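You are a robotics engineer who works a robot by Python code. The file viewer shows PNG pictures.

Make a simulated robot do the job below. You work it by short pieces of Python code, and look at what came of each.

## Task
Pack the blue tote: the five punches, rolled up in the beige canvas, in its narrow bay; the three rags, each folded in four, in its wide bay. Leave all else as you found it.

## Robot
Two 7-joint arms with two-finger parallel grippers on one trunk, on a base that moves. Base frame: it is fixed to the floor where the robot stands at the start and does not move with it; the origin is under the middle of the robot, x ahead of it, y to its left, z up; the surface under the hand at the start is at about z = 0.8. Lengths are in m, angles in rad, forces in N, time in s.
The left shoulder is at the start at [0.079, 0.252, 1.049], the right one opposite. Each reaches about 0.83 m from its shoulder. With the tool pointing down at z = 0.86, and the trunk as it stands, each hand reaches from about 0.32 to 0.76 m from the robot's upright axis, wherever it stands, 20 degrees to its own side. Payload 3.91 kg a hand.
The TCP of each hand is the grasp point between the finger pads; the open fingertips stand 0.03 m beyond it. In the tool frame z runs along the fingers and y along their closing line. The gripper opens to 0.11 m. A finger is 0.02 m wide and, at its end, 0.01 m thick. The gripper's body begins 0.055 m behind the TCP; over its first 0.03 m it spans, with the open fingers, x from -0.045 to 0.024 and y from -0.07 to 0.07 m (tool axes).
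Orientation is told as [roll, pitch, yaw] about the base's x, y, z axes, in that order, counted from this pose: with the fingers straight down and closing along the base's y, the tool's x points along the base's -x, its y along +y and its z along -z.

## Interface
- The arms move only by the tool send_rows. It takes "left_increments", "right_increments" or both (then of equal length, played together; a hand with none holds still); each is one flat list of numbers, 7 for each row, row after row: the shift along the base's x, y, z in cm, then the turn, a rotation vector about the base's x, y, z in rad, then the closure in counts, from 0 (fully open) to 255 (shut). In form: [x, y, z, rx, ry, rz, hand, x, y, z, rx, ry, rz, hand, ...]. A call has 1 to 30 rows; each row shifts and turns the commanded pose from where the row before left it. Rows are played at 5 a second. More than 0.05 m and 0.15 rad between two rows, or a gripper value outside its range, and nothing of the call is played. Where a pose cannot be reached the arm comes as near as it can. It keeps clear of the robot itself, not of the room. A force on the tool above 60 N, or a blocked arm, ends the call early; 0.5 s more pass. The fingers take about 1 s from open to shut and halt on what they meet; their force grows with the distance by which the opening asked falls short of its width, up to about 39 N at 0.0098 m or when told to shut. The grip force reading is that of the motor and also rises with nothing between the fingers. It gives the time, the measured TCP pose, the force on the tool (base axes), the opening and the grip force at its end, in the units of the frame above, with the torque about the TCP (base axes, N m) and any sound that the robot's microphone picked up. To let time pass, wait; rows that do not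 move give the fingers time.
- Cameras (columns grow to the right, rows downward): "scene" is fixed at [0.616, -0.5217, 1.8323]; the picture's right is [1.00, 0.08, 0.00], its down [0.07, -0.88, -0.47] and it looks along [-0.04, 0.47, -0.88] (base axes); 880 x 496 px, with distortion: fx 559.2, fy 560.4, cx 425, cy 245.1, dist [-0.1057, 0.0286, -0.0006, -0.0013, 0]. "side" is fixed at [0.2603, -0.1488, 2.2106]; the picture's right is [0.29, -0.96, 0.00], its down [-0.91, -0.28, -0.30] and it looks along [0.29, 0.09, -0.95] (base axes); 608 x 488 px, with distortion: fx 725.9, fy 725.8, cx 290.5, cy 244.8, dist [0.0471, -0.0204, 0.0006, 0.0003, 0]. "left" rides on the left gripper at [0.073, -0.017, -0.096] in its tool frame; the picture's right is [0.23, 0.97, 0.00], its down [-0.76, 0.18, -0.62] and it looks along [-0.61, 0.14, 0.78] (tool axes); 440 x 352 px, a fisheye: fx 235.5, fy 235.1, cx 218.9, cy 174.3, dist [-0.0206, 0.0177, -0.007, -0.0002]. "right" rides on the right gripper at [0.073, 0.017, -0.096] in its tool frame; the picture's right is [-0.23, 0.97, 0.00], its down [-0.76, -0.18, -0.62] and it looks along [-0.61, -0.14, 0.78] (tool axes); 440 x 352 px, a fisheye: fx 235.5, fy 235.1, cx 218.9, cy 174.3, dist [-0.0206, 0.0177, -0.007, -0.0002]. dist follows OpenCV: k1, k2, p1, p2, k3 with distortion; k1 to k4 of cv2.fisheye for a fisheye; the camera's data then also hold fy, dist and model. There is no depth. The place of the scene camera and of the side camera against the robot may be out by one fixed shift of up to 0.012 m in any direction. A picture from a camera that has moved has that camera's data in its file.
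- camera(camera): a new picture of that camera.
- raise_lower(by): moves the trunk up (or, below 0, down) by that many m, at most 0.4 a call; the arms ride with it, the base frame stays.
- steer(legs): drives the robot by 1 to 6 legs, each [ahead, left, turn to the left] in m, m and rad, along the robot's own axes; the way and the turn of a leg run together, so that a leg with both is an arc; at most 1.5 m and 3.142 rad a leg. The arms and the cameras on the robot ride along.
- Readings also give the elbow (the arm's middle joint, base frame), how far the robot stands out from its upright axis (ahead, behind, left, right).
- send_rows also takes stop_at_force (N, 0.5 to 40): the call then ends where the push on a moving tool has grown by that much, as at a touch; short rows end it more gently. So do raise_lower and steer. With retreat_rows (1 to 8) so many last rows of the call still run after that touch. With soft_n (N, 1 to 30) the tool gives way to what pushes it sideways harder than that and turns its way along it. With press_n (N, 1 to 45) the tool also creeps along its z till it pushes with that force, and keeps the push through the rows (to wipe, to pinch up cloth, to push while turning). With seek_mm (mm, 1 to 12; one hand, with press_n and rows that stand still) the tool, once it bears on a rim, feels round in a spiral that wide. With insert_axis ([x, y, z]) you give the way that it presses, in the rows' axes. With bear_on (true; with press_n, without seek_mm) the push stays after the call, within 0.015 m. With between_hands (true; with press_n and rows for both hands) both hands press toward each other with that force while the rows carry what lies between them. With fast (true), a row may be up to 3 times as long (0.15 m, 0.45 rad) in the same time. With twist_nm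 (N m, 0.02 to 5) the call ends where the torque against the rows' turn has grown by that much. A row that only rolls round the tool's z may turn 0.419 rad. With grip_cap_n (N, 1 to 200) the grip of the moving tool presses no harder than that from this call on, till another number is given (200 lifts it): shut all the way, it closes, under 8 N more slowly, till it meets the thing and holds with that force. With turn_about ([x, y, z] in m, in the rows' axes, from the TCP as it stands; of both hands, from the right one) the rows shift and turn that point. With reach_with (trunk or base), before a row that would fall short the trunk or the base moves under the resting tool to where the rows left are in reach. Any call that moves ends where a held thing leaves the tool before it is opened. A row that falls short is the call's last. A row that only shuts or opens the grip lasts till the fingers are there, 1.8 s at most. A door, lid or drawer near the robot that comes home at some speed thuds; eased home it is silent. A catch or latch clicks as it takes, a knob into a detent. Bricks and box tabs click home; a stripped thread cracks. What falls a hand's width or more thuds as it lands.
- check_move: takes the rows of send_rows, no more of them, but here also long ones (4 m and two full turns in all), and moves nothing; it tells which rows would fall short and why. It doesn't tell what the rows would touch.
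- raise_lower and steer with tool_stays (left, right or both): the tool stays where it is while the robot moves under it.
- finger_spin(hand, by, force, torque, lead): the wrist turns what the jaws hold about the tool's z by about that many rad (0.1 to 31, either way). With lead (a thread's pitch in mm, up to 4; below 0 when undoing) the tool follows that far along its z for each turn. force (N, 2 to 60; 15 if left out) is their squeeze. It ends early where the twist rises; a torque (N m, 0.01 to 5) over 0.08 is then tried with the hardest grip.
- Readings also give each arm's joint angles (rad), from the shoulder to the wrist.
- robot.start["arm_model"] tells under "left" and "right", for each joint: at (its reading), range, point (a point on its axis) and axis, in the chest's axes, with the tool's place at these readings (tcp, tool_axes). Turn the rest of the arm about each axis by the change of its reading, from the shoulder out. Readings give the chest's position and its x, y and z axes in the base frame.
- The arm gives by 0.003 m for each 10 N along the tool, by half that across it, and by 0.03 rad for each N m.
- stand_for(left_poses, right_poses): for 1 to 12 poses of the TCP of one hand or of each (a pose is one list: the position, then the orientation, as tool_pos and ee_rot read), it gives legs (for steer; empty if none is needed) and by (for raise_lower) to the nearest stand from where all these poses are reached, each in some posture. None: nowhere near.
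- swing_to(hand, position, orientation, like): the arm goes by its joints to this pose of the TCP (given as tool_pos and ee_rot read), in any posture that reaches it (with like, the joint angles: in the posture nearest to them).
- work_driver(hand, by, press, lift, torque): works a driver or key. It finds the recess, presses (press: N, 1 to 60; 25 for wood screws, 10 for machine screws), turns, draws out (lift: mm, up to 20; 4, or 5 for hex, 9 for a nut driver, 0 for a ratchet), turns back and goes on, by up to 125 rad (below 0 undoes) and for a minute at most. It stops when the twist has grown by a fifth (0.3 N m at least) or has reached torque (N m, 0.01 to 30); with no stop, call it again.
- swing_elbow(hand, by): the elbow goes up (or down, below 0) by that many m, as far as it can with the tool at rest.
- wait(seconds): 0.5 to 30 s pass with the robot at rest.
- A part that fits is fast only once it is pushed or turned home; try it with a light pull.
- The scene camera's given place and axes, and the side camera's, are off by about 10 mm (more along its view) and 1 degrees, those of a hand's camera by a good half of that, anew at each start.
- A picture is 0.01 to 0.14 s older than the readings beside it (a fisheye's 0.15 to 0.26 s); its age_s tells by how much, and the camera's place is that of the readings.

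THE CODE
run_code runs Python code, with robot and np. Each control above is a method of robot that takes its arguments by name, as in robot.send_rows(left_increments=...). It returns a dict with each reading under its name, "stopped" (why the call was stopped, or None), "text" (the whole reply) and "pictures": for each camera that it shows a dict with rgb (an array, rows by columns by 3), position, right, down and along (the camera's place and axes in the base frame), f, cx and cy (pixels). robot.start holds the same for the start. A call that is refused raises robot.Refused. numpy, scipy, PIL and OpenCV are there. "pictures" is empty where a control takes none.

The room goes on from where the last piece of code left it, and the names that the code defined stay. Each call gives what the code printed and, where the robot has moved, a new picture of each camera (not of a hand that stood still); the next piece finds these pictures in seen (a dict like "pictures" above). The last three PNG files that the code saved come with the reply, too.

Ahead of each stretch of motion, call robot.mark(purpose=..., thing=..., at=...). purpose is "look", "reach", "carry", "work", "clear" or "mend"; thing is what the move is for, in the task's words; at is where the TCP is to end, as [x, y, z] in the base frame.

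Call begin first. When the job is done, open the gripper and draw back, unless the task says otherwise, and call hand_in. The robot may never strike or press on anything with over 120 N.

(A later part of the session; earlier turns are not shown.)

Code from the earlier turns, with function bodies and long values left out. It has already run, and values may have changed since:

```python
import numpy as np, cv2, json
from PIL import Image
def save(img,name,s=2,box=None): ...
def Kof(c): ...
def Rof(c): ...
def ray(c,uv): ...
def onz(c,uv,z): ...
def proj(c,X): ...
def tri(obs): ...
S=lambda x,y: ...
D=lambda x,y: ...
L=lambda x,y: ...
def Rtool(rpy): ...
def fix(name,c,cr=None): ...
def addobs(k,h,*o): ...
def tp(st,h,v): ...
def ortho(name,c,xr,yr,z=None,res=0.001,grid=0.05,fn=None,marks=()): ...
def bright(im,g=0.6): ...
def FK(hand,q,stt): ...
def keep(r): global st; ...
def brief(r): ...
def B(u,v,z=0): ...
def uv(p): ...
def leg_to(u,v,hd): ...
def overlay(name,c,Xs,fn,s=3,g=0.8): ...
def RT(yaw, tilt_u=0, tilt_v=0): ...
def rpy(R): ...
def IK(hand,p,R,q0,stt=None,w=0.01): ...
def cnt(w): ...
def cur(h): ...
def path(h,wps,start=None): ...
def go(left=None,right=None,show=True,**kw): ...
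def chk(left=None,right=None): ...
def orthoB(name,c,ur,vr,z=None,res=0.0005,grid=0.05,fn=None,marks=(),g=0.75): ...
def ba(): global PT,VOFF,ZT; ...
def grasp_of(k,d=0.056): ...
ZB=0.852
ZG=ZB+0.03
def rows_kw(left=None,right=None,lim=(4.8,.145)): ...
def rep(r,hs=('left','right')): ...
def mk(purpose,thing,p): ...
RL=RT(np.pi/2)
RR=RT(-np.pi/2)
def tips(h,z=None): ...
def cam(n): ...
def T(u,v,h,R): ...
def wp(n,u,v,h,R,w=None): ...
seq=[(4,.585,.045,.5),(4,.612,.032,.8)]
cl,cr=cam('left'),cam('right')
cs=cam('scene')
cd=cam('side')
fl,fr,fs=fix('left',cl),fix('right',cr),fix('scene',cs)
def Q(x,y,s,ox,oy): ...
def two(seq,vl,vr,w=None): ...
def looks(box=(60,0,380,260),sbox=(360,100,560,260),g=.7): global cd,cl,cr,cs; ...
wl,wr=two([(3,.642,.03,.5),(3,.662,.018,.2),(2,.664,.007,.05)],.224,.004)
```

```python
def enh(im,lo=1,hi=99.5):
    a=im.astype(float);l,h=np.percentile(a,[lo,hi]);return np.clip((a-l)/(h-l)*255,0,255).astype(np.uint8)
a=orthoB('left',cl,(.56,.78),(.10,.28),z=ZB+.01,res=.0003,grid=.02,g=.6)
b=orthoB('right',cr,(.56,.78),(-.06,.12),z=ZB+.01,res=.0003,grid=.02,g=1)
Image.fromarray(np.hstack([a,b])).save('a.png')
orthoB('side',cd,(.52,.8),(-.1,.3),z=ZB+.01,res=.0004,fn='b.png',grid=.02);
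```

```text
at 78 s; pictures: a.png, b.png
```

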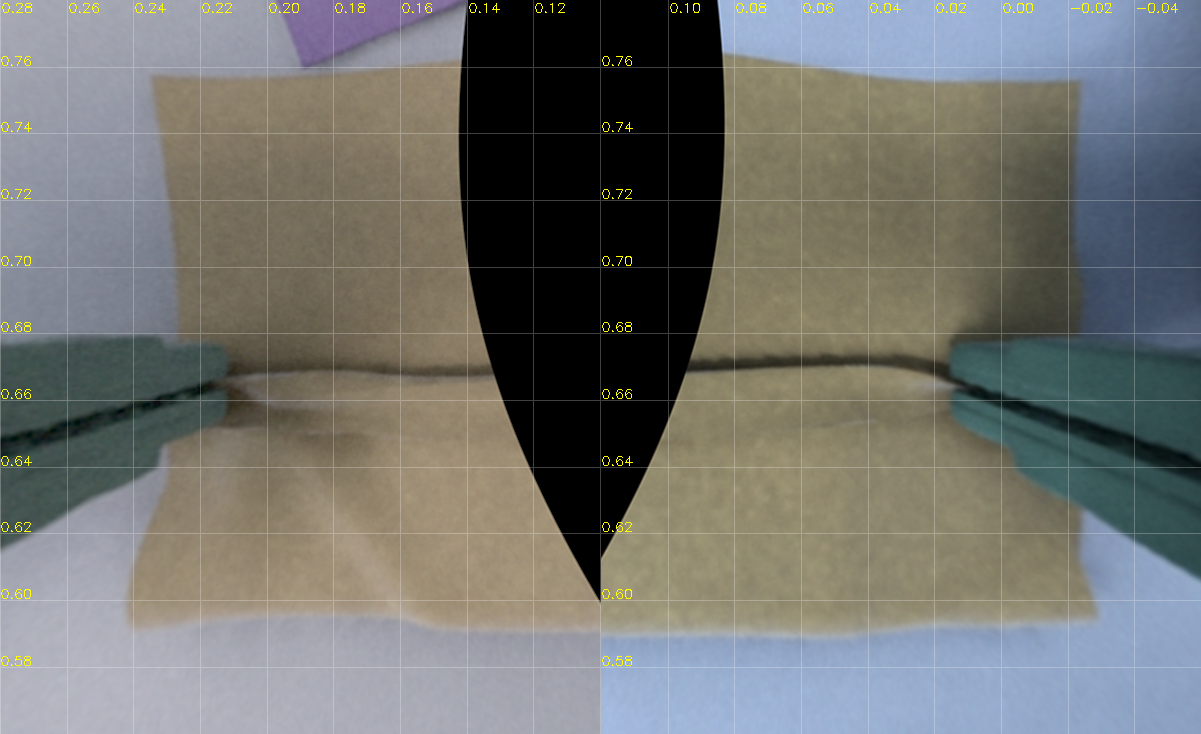

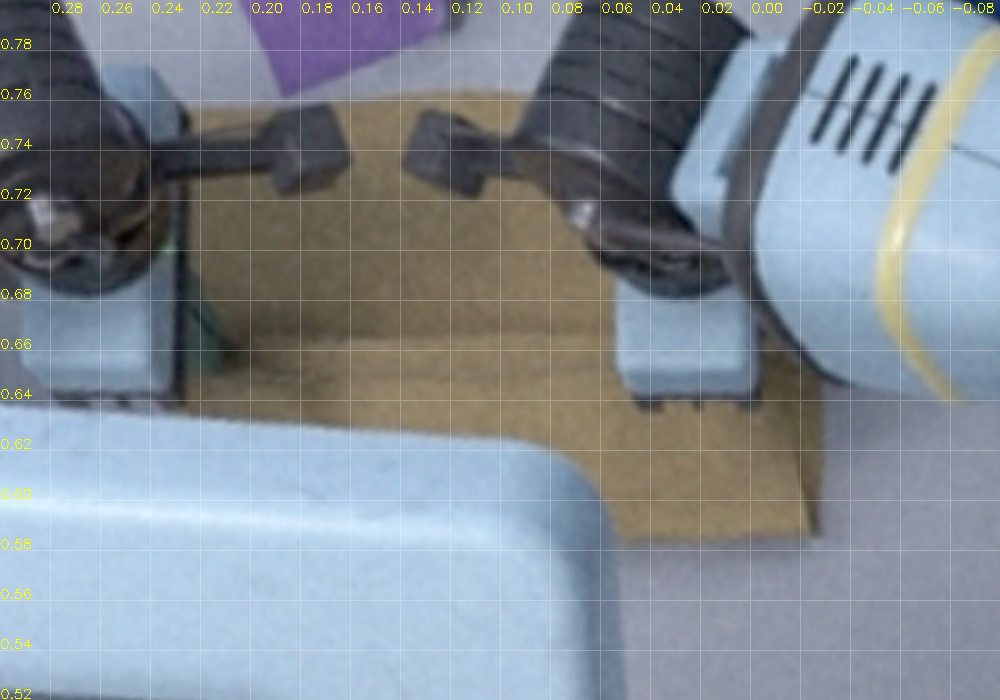

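```python
wl,wr=two([(2,.664,.0055,0.0),(5,.640,.0055,0.0)],.2255,.0035)
mk('work','beige canvas',wr[-1][1])
r=go(wl,wr);looks()
def maps(ur=(.52,.78),z=.01,fn='c.png'):
    a=orthoB('left',cl,ur,(.10,.28),z=ZB+z,res=.0003,grid=.02,g=.6)
    b=orthoB('right',cr,ur,(-.06,.12),z=ZB+z,res=.0003,grid=.02,g=1)
    Image.fromarray(np.hstack([a,b])).save(fn)
maps()
```

```text
t 79.9 stopped: None
  left uvz [0.6404 0.2259 0.8876] rpy [-0.002, 0.002, 1.67] w 0.0021 gf 27.4 F [0.5, -2.8, 0.5] T [-0.09, 0.02, 0.0] q [1.866, 0.394, -2.161, 1.667, -1.559, 1.004, -0.319]
  right uvz [0.6402 0.0043 0.8877] rpy [0.0, 0.002, -1.469] w 0.0023 gf 24.1 F [-0.2, 3.6, 3.0] T [0.07, -0.05, 0.01] q [1.651, 0.435, -1.857, 1.639, -1.735, 1.236, -0.323]
at 80 s; pictures: scene, right, left, side, a.png, b.png, c.png
```

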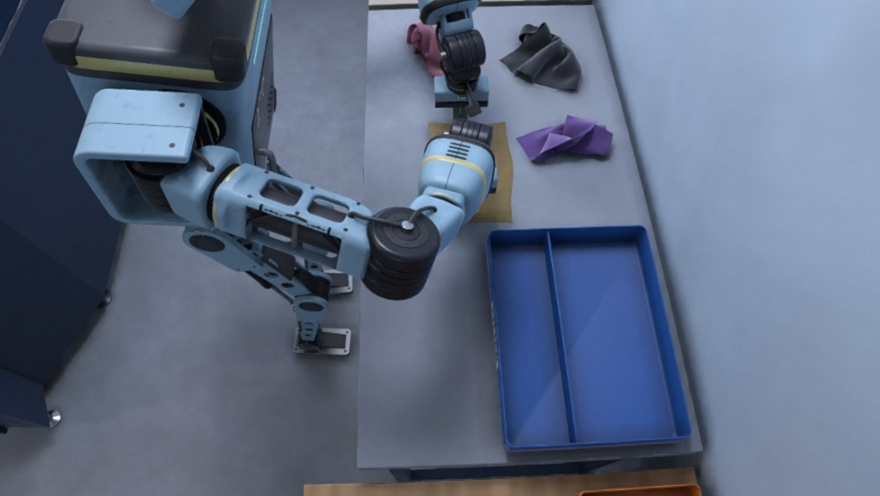

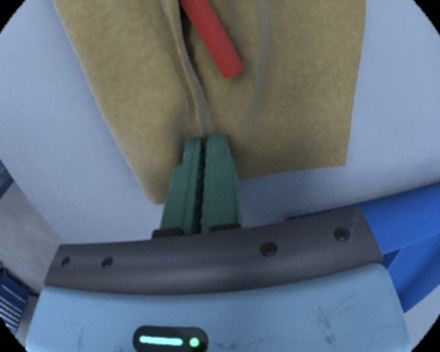

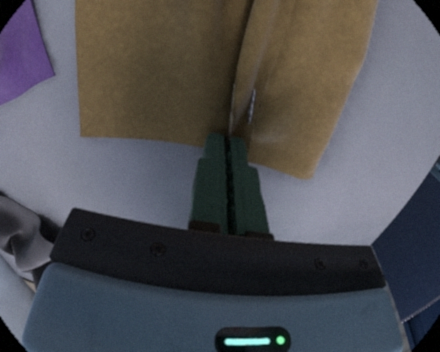

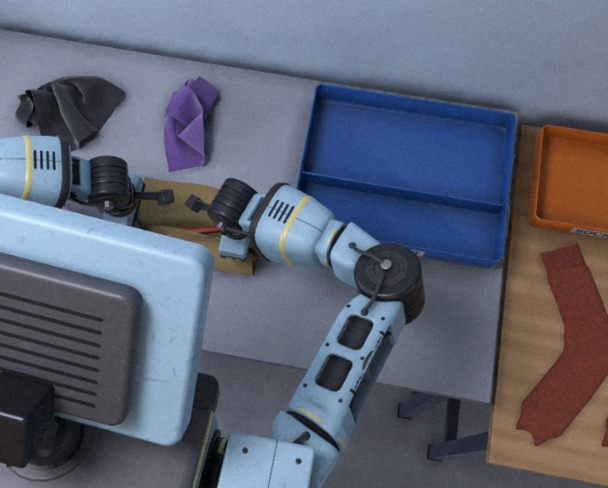

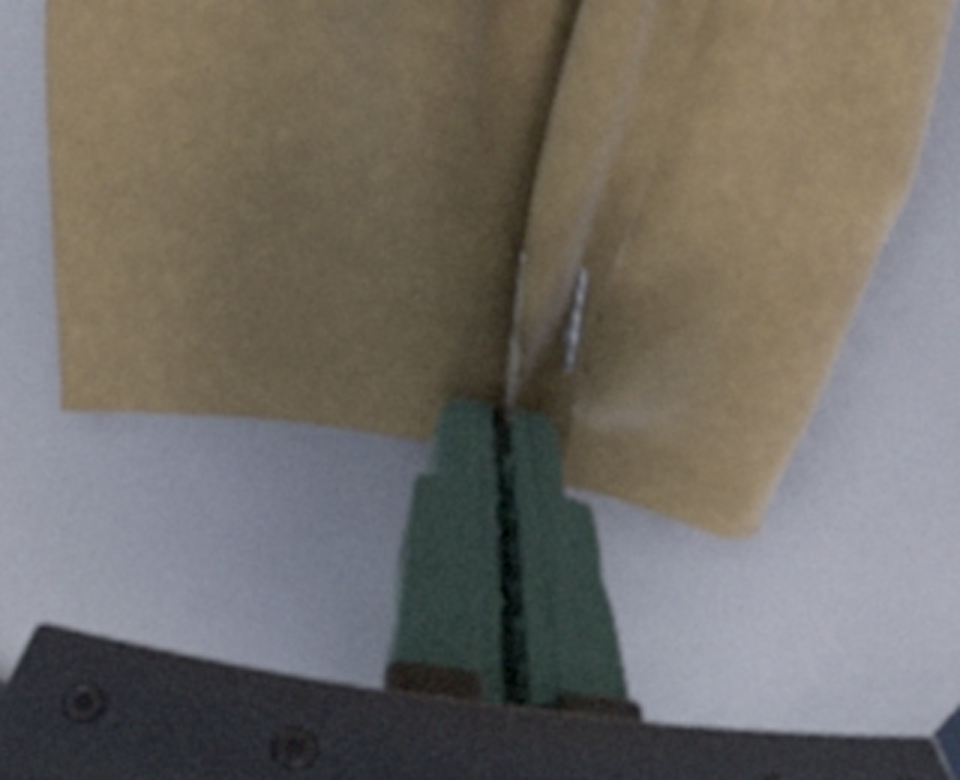

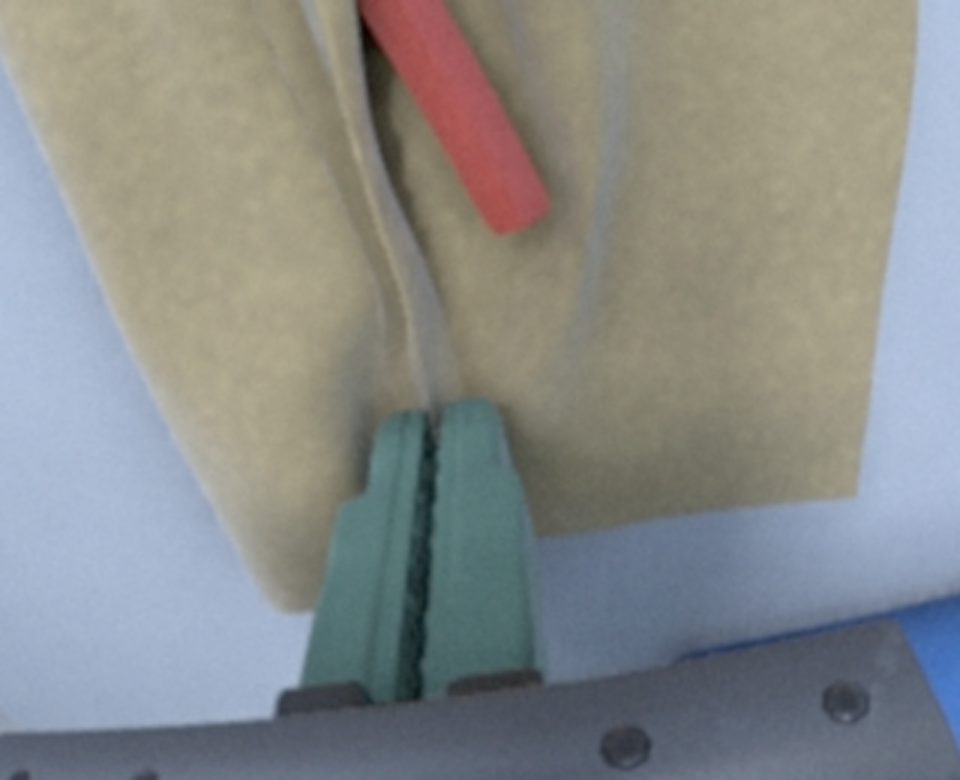

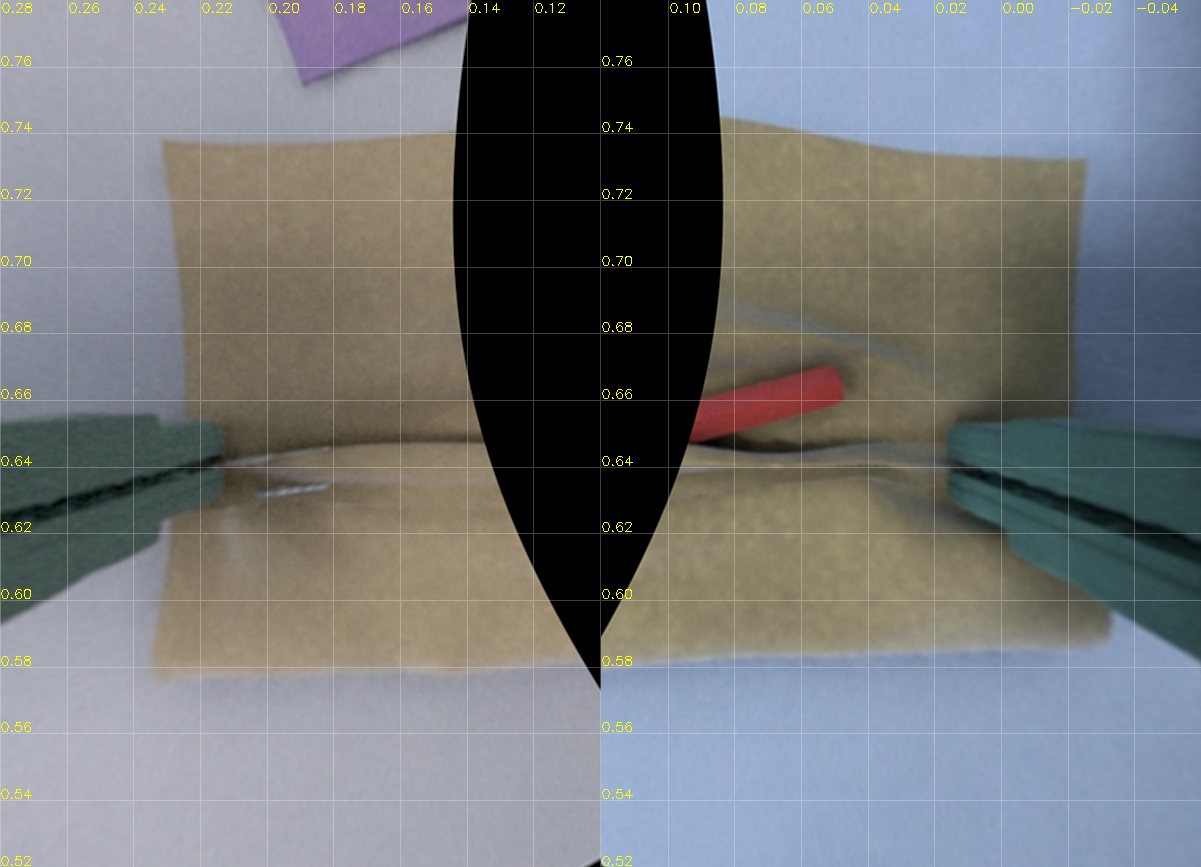

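```python
wl,wr=two([(4,.632,.03,0.0),(5,.575,.055,0.0)],.2245,.004)
mk('mend','beige canvas',wr[-1][1])
r=go(wl,wr);looks();maps((.48,.76),.007)
```

```text
t 82.2 stopped: None
  left uvz [0.5746 0.2245 0.9369] rpy [0.003, -0.007, 1.672] w 0.0021 gf 27.2 F [0.4, -2.0, -0.2] T [-0.11, 0.06, 0.0] q [1.998, 0.463, -2.161, 1.979, -1.595, 1.049, -0.099]
  right uvz [0.5749 0.0031 0.936 ] rpy [-0.004, -0.002, -1.47] w 0.0023 gf 23.9 F [-0.4, 2.2, -0.1] T [0.06, 0.01, -0.01] q [1.744, 0.52, -1.854, 1.957, -1.733, 1.306, -0.11]
at 82 s; pictures: scene, right, left, side, a.png, b.png, c.png
```

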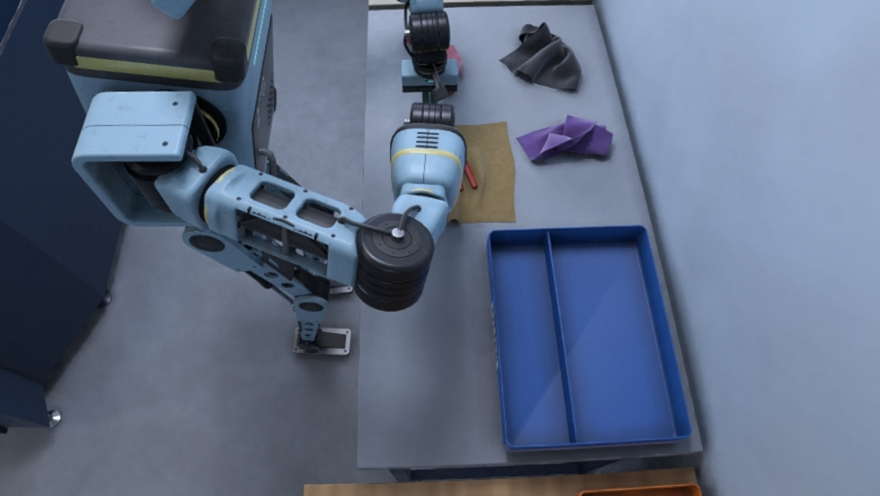

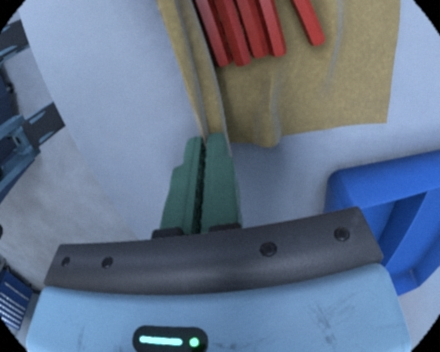

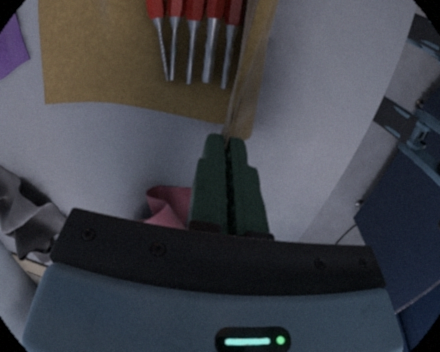

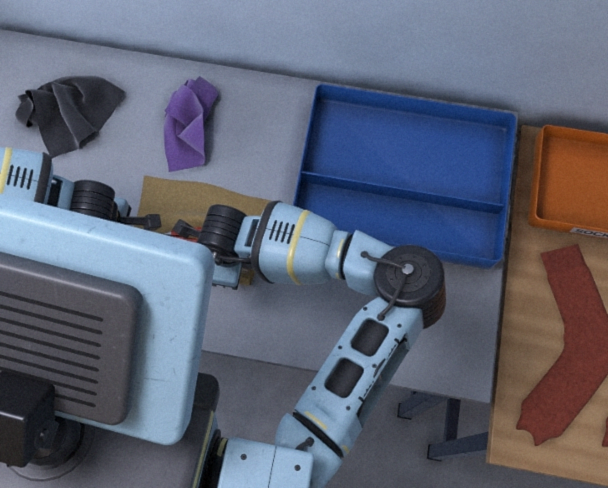

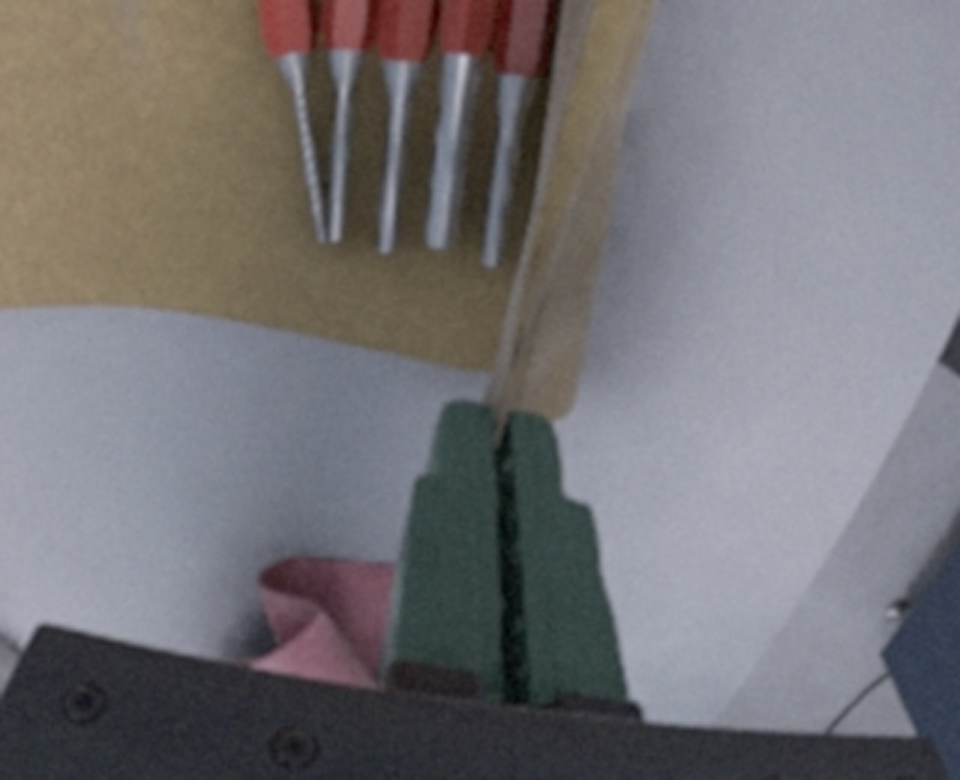

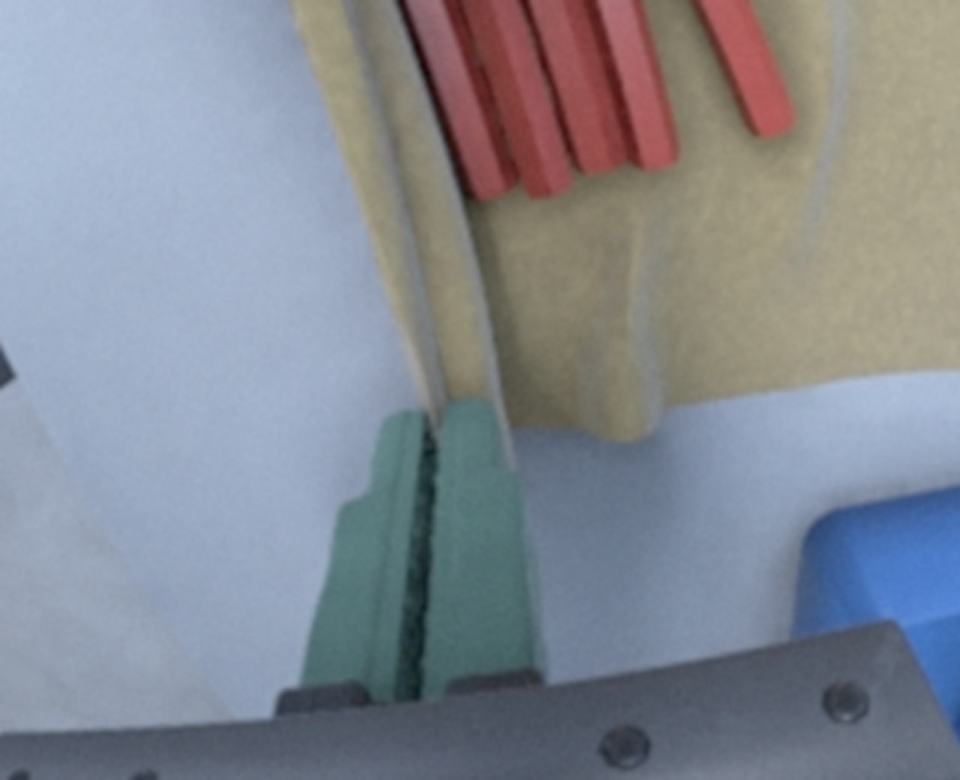

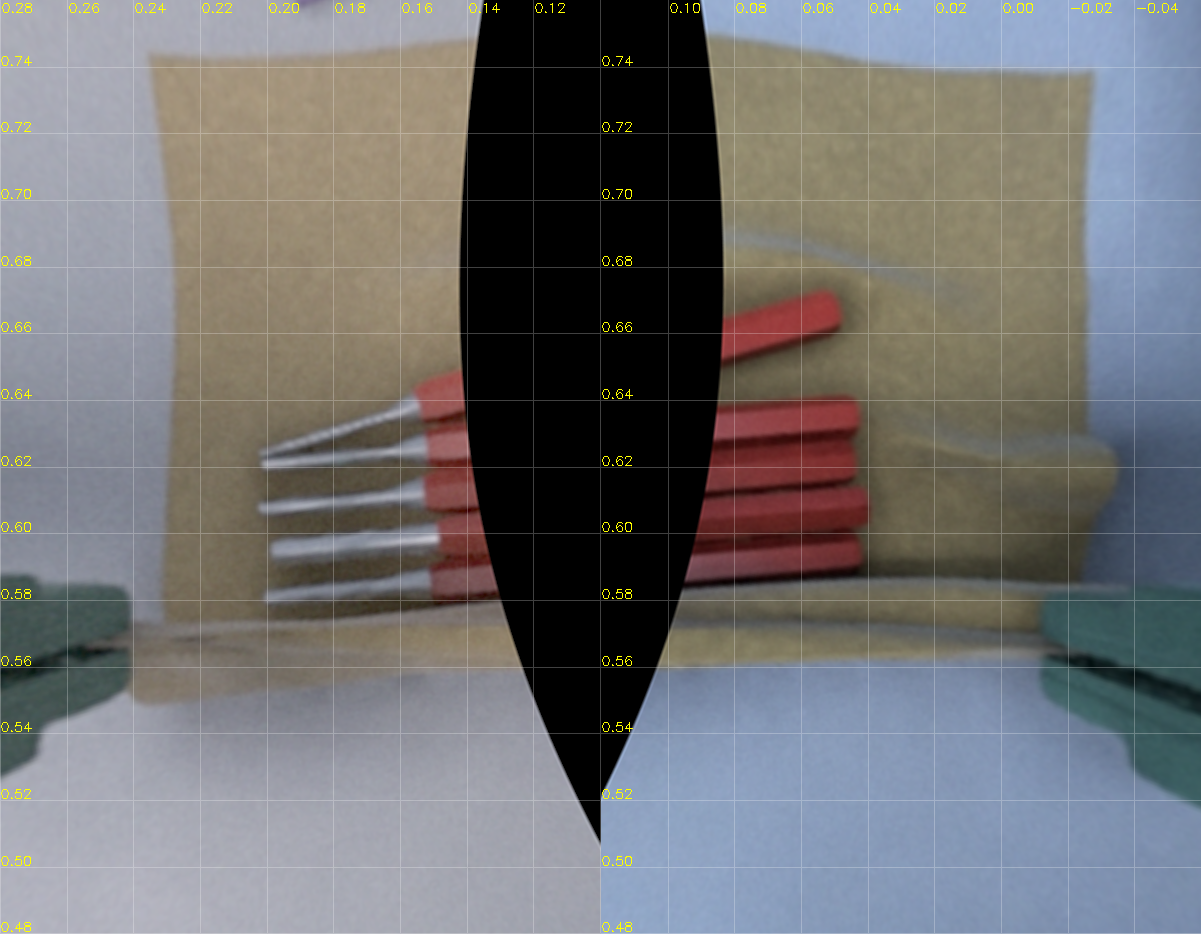

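```python
wl,wr=two([(4,.515,.045,0.0),(4,.472,.02,0.0),(3,.458,.007,0.0)],.2235,.003)
chk(wl,wr)
mk('mend','beige canvas',wr[-1][1])
r=go(wl,wr);looks();maps((.42,.76),.002)
```

```text
every row is in reach
t 84.9 stopped: None
  left uvz [0.4585 0.2237 0.8889] rpy [-0.002, -0.002, 1.672] w 0.0021 gf 27.4 F [1.0, -1.9, -0.2] T [-0.09, 0.01, 0.0] q [1.881, 0.424, -2.262, 2.281, -1.974, 1.035, 0.374]
  right uvz [0.4578 0.0032 0.8887] rpy [-0.002, -0.002, -1.478] w 0.0023 gf 23.8 F [0.3, 2.2, 0.9] T [0.07, -0.01, 0.01] q [1.602, 0.522, -1.962, 2.257, -2.019, 1.316, 0.262]
at 85 s; pictures: scene, right, left, side, a.png, b.png, c.png
```

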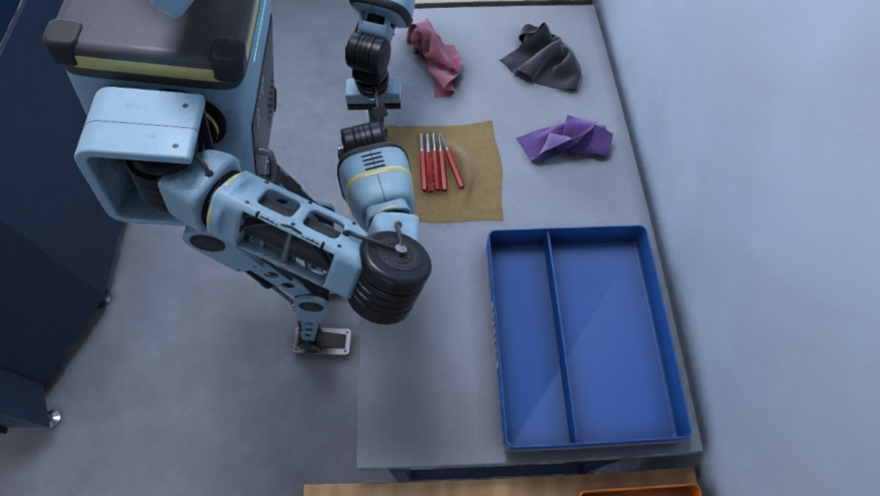

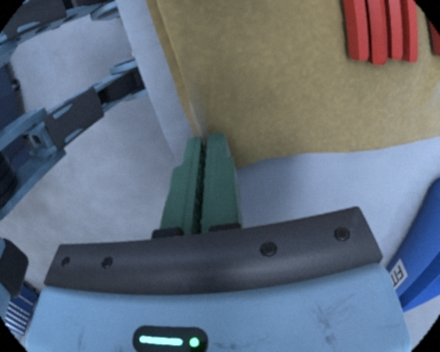

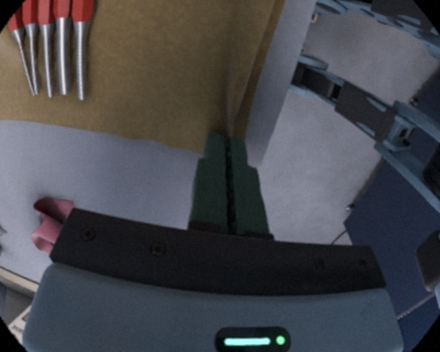

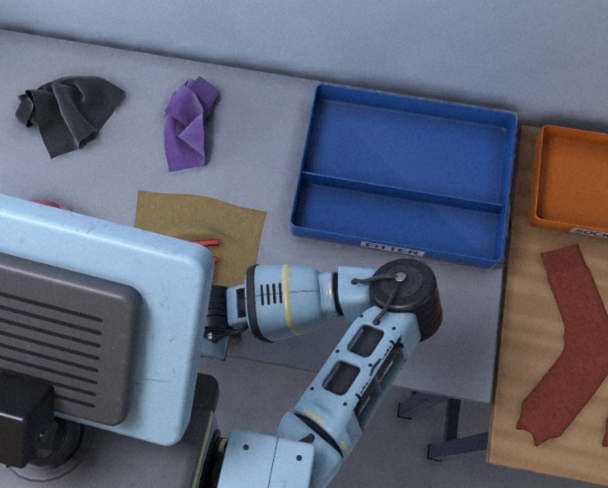

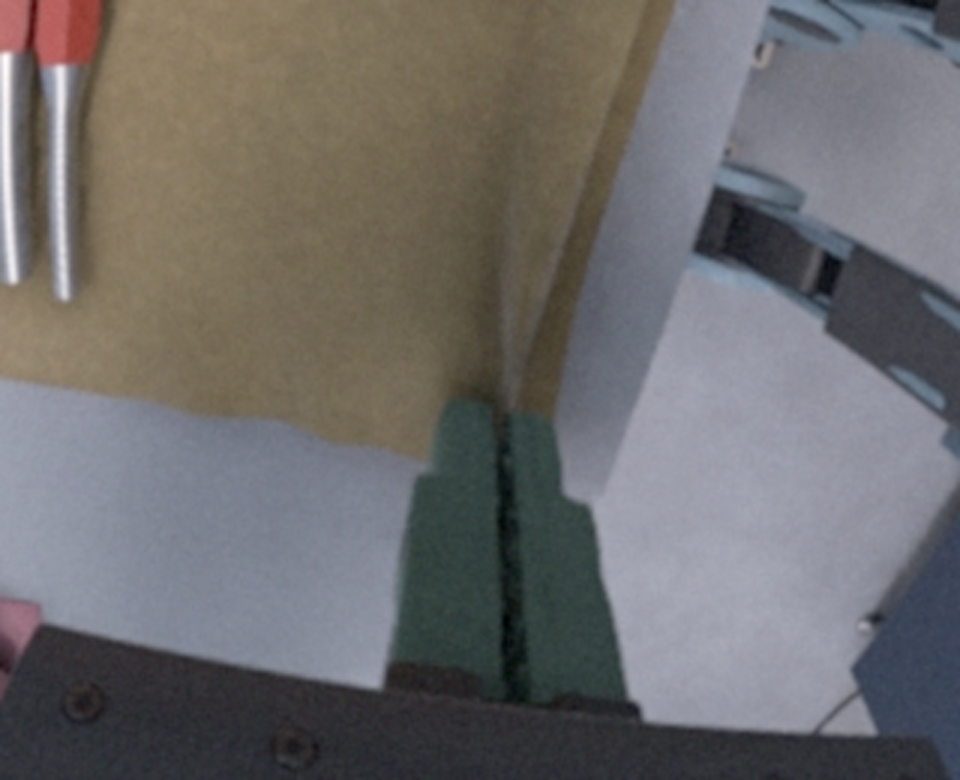

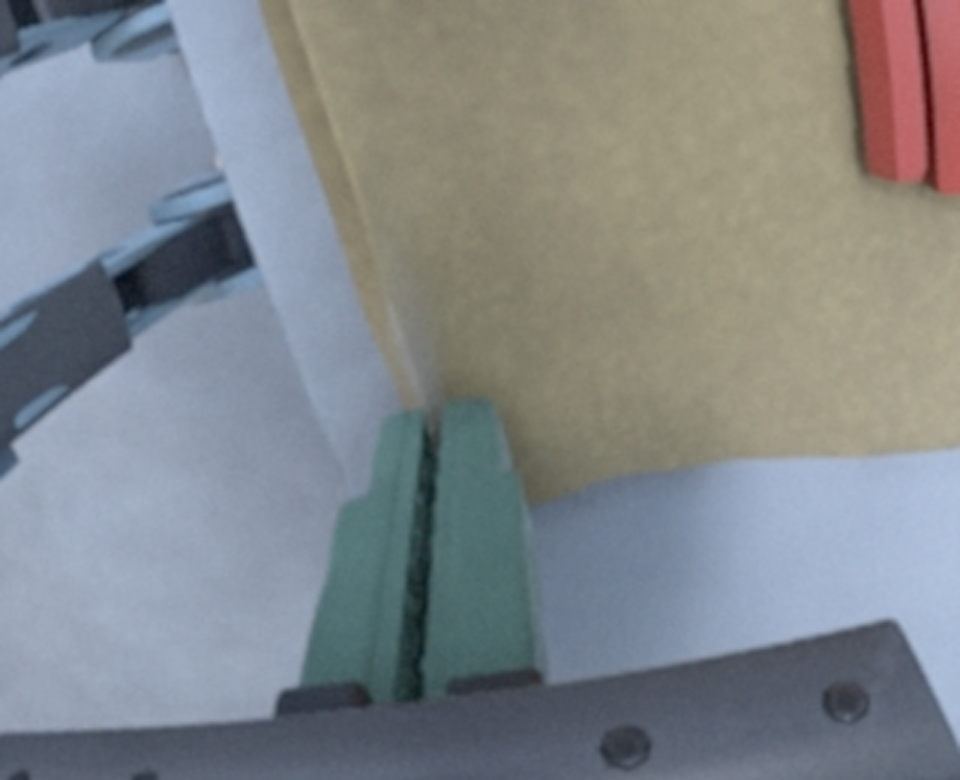

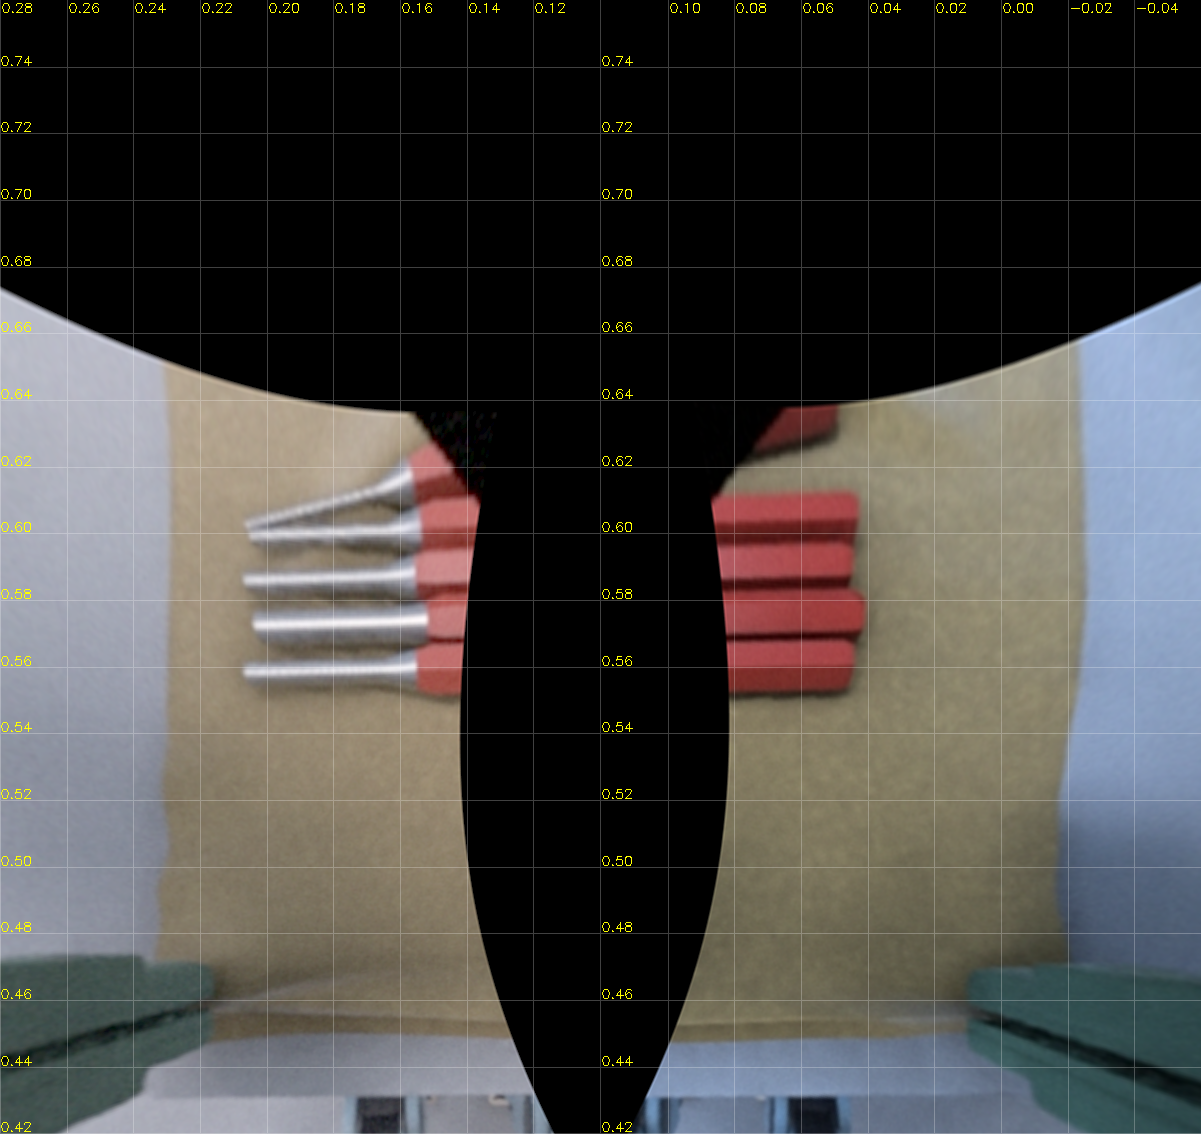

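```python
mk('clear','beige canvas',B(.46,.003,ZG+.03))
go([(2,None,None,.02),(2,T(.46,.2237,.03,RL),RL,.024)],[(2,None,None,.02),(2,T(.46,.003,.03,RR),RR,.024)],show=False)
mk('mend','punches',T(.563,.232,.02,RL))
r=go([(5,T(.563,.232,.02,RL),RL,0.0)],[(5,T(.60,.0,.04,RR),RR,.024)])
looks();maps((.42,.76),.007)
```

```text
t 93.0 stopped: None
  left uvz [0.5632 0.2316 0.9022] rpy [0.01, 0.0, 1.672] w 0.0 gf 31.3 F [0.1, 0.0, 0.1] T [0.01, 0.02, -0.01] q [1.953, 0.454, -2.227, 1.983, -1.672, 0.977, -0.059]
  right uvz [0.6009 0.0006 0.9221] rpy [-0.002, 0.0, -1.468] w 0.0255 gf 0.0 F [-0.4, -0.4, 0.1] T [0.05, -0.04, 0.0] q [1.712, 0.504, -1.847, 1.85, -1.735, 1.288, -0.195]
at 93 s; pictures: scene, right, left, side, a.png, b.png, c.png
```

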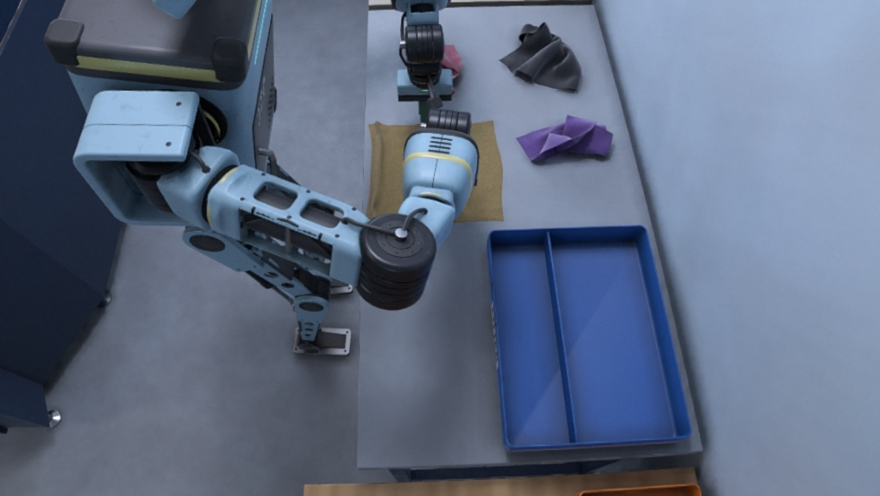

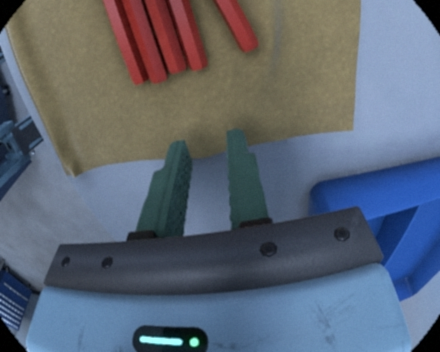

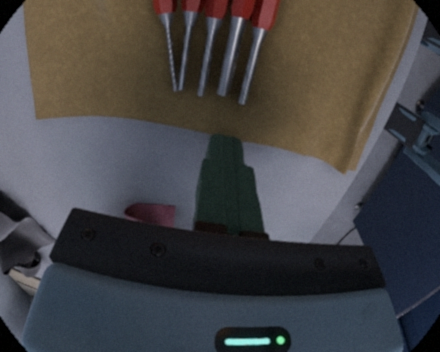

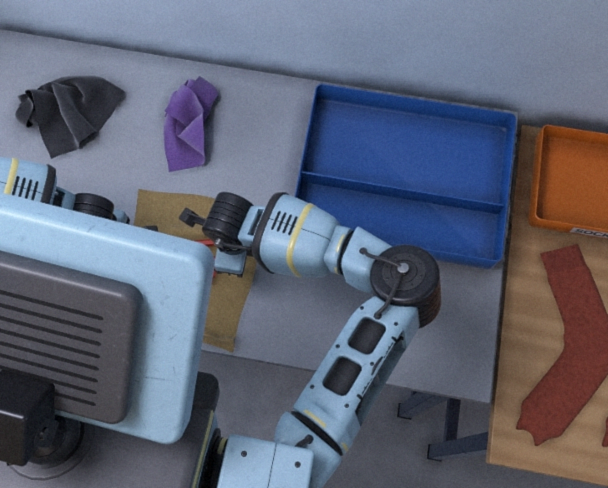

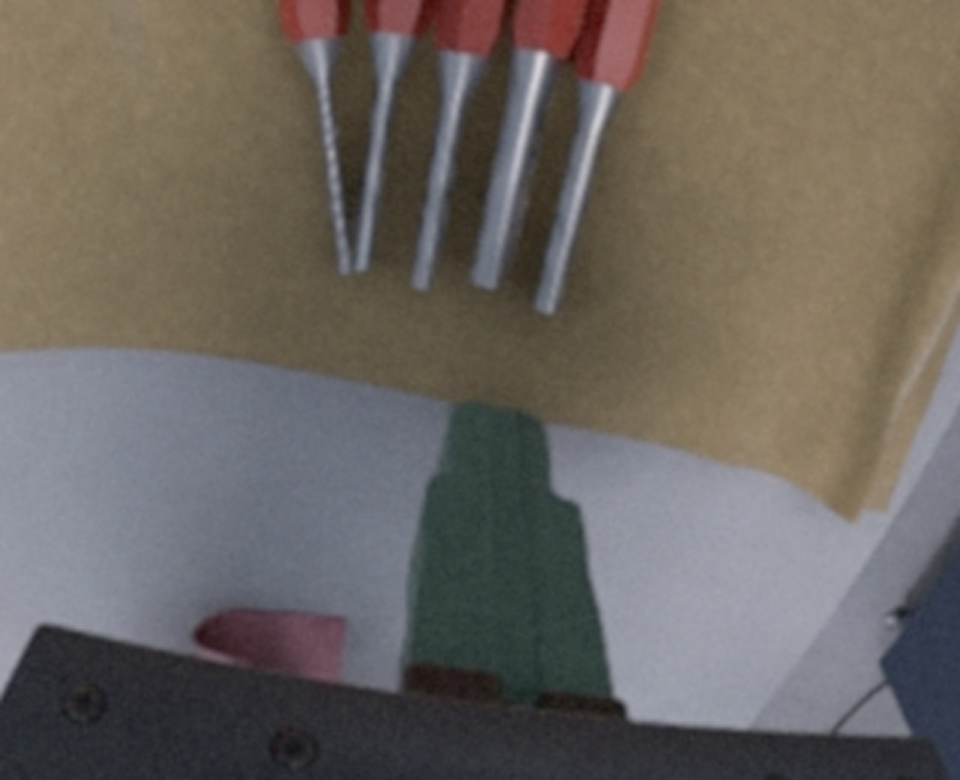

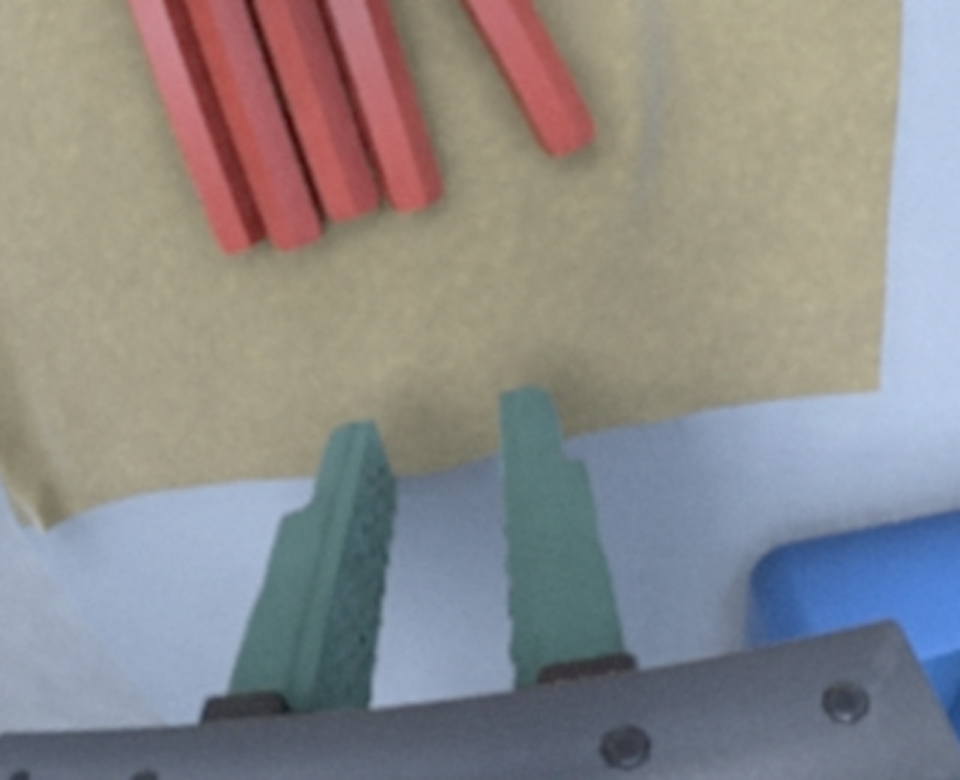

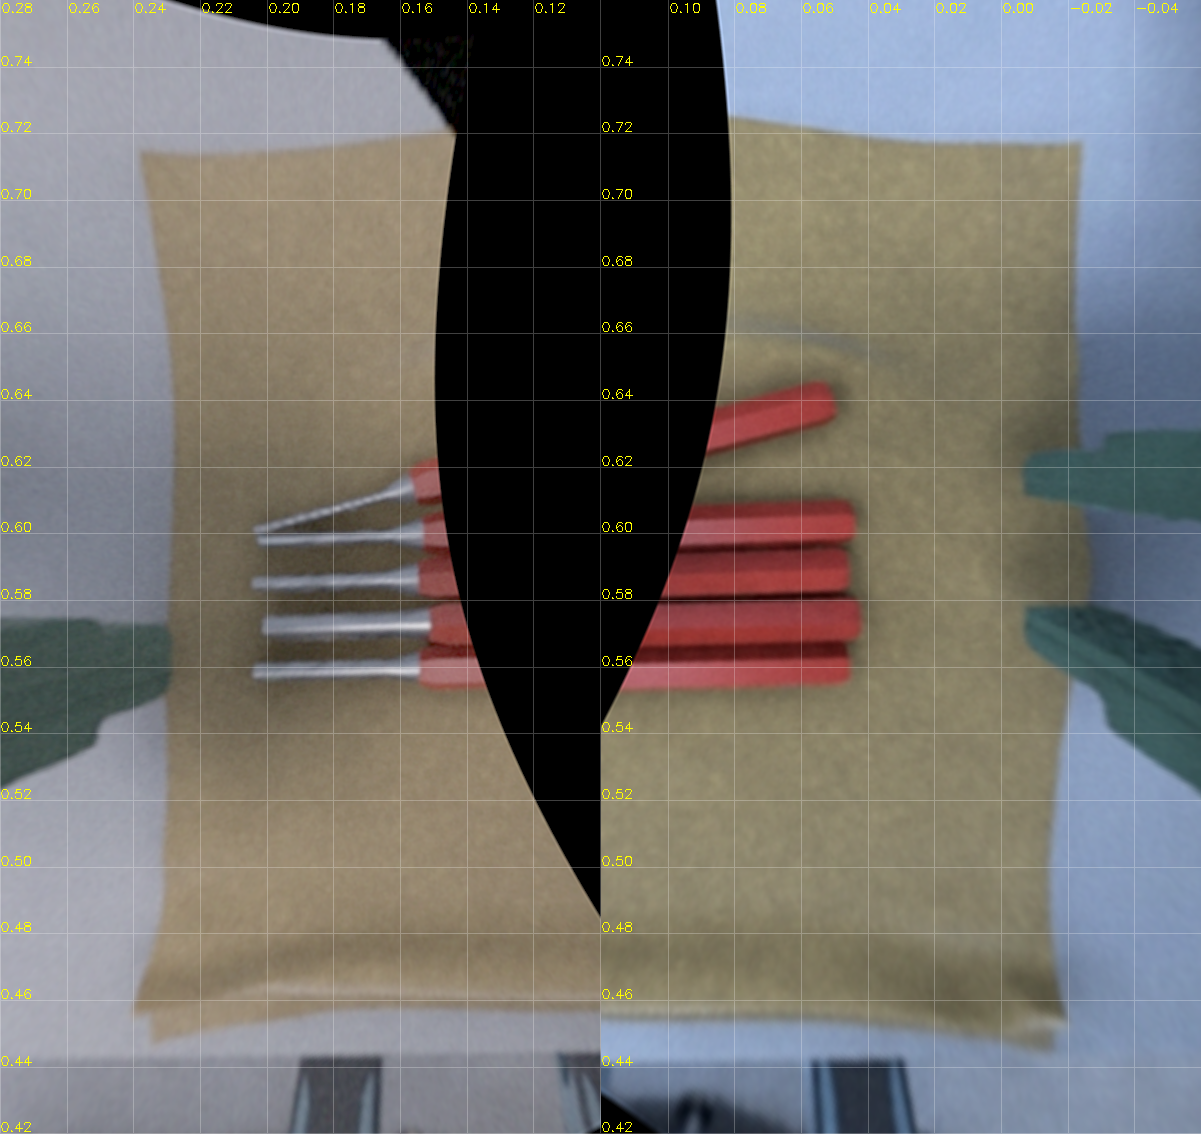

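```python
wl=[wp(3,.566,.222,.0032,RL),wp(7,.566,.186,.0032,RL)];wr=[wp(3,.615,-.01,.045,RR),wp(7,.635,-.015,.045,RR)]
chk(wl,wr)
mk('mend','punches',wl[-1][1])
r=go(wl,wr);looks();maps((.5,.76),.007)
```

```text
every row is in reach
t 95.5 stopped: None
  left uvz [0.5661 0.1862 0.8846] rpy [-0.002, -0.002, 1.672] w 0.0 gf 30.2 F [-0.2, 0.4, -0.1] T [-0.02, -0.02, 0.0] q [1.88, 0.323, -2.189, 1.883, -1.688, 0.986, 0.003]
  right uvz [ 0.6344 -0.0159  0.9272] rpy [0.0, 0.002, -1.47] w 0.0255 gf 0.0 F [-0.1, 0.0, 0.0] T [0.0, -0.02, 0.0] q [1.73, 0.517, -1.847, 1.745, -1.684, 1.278, -0.319]
at 95 s; pictures: scene, right, left, side, a.png, b.png, c.png
```

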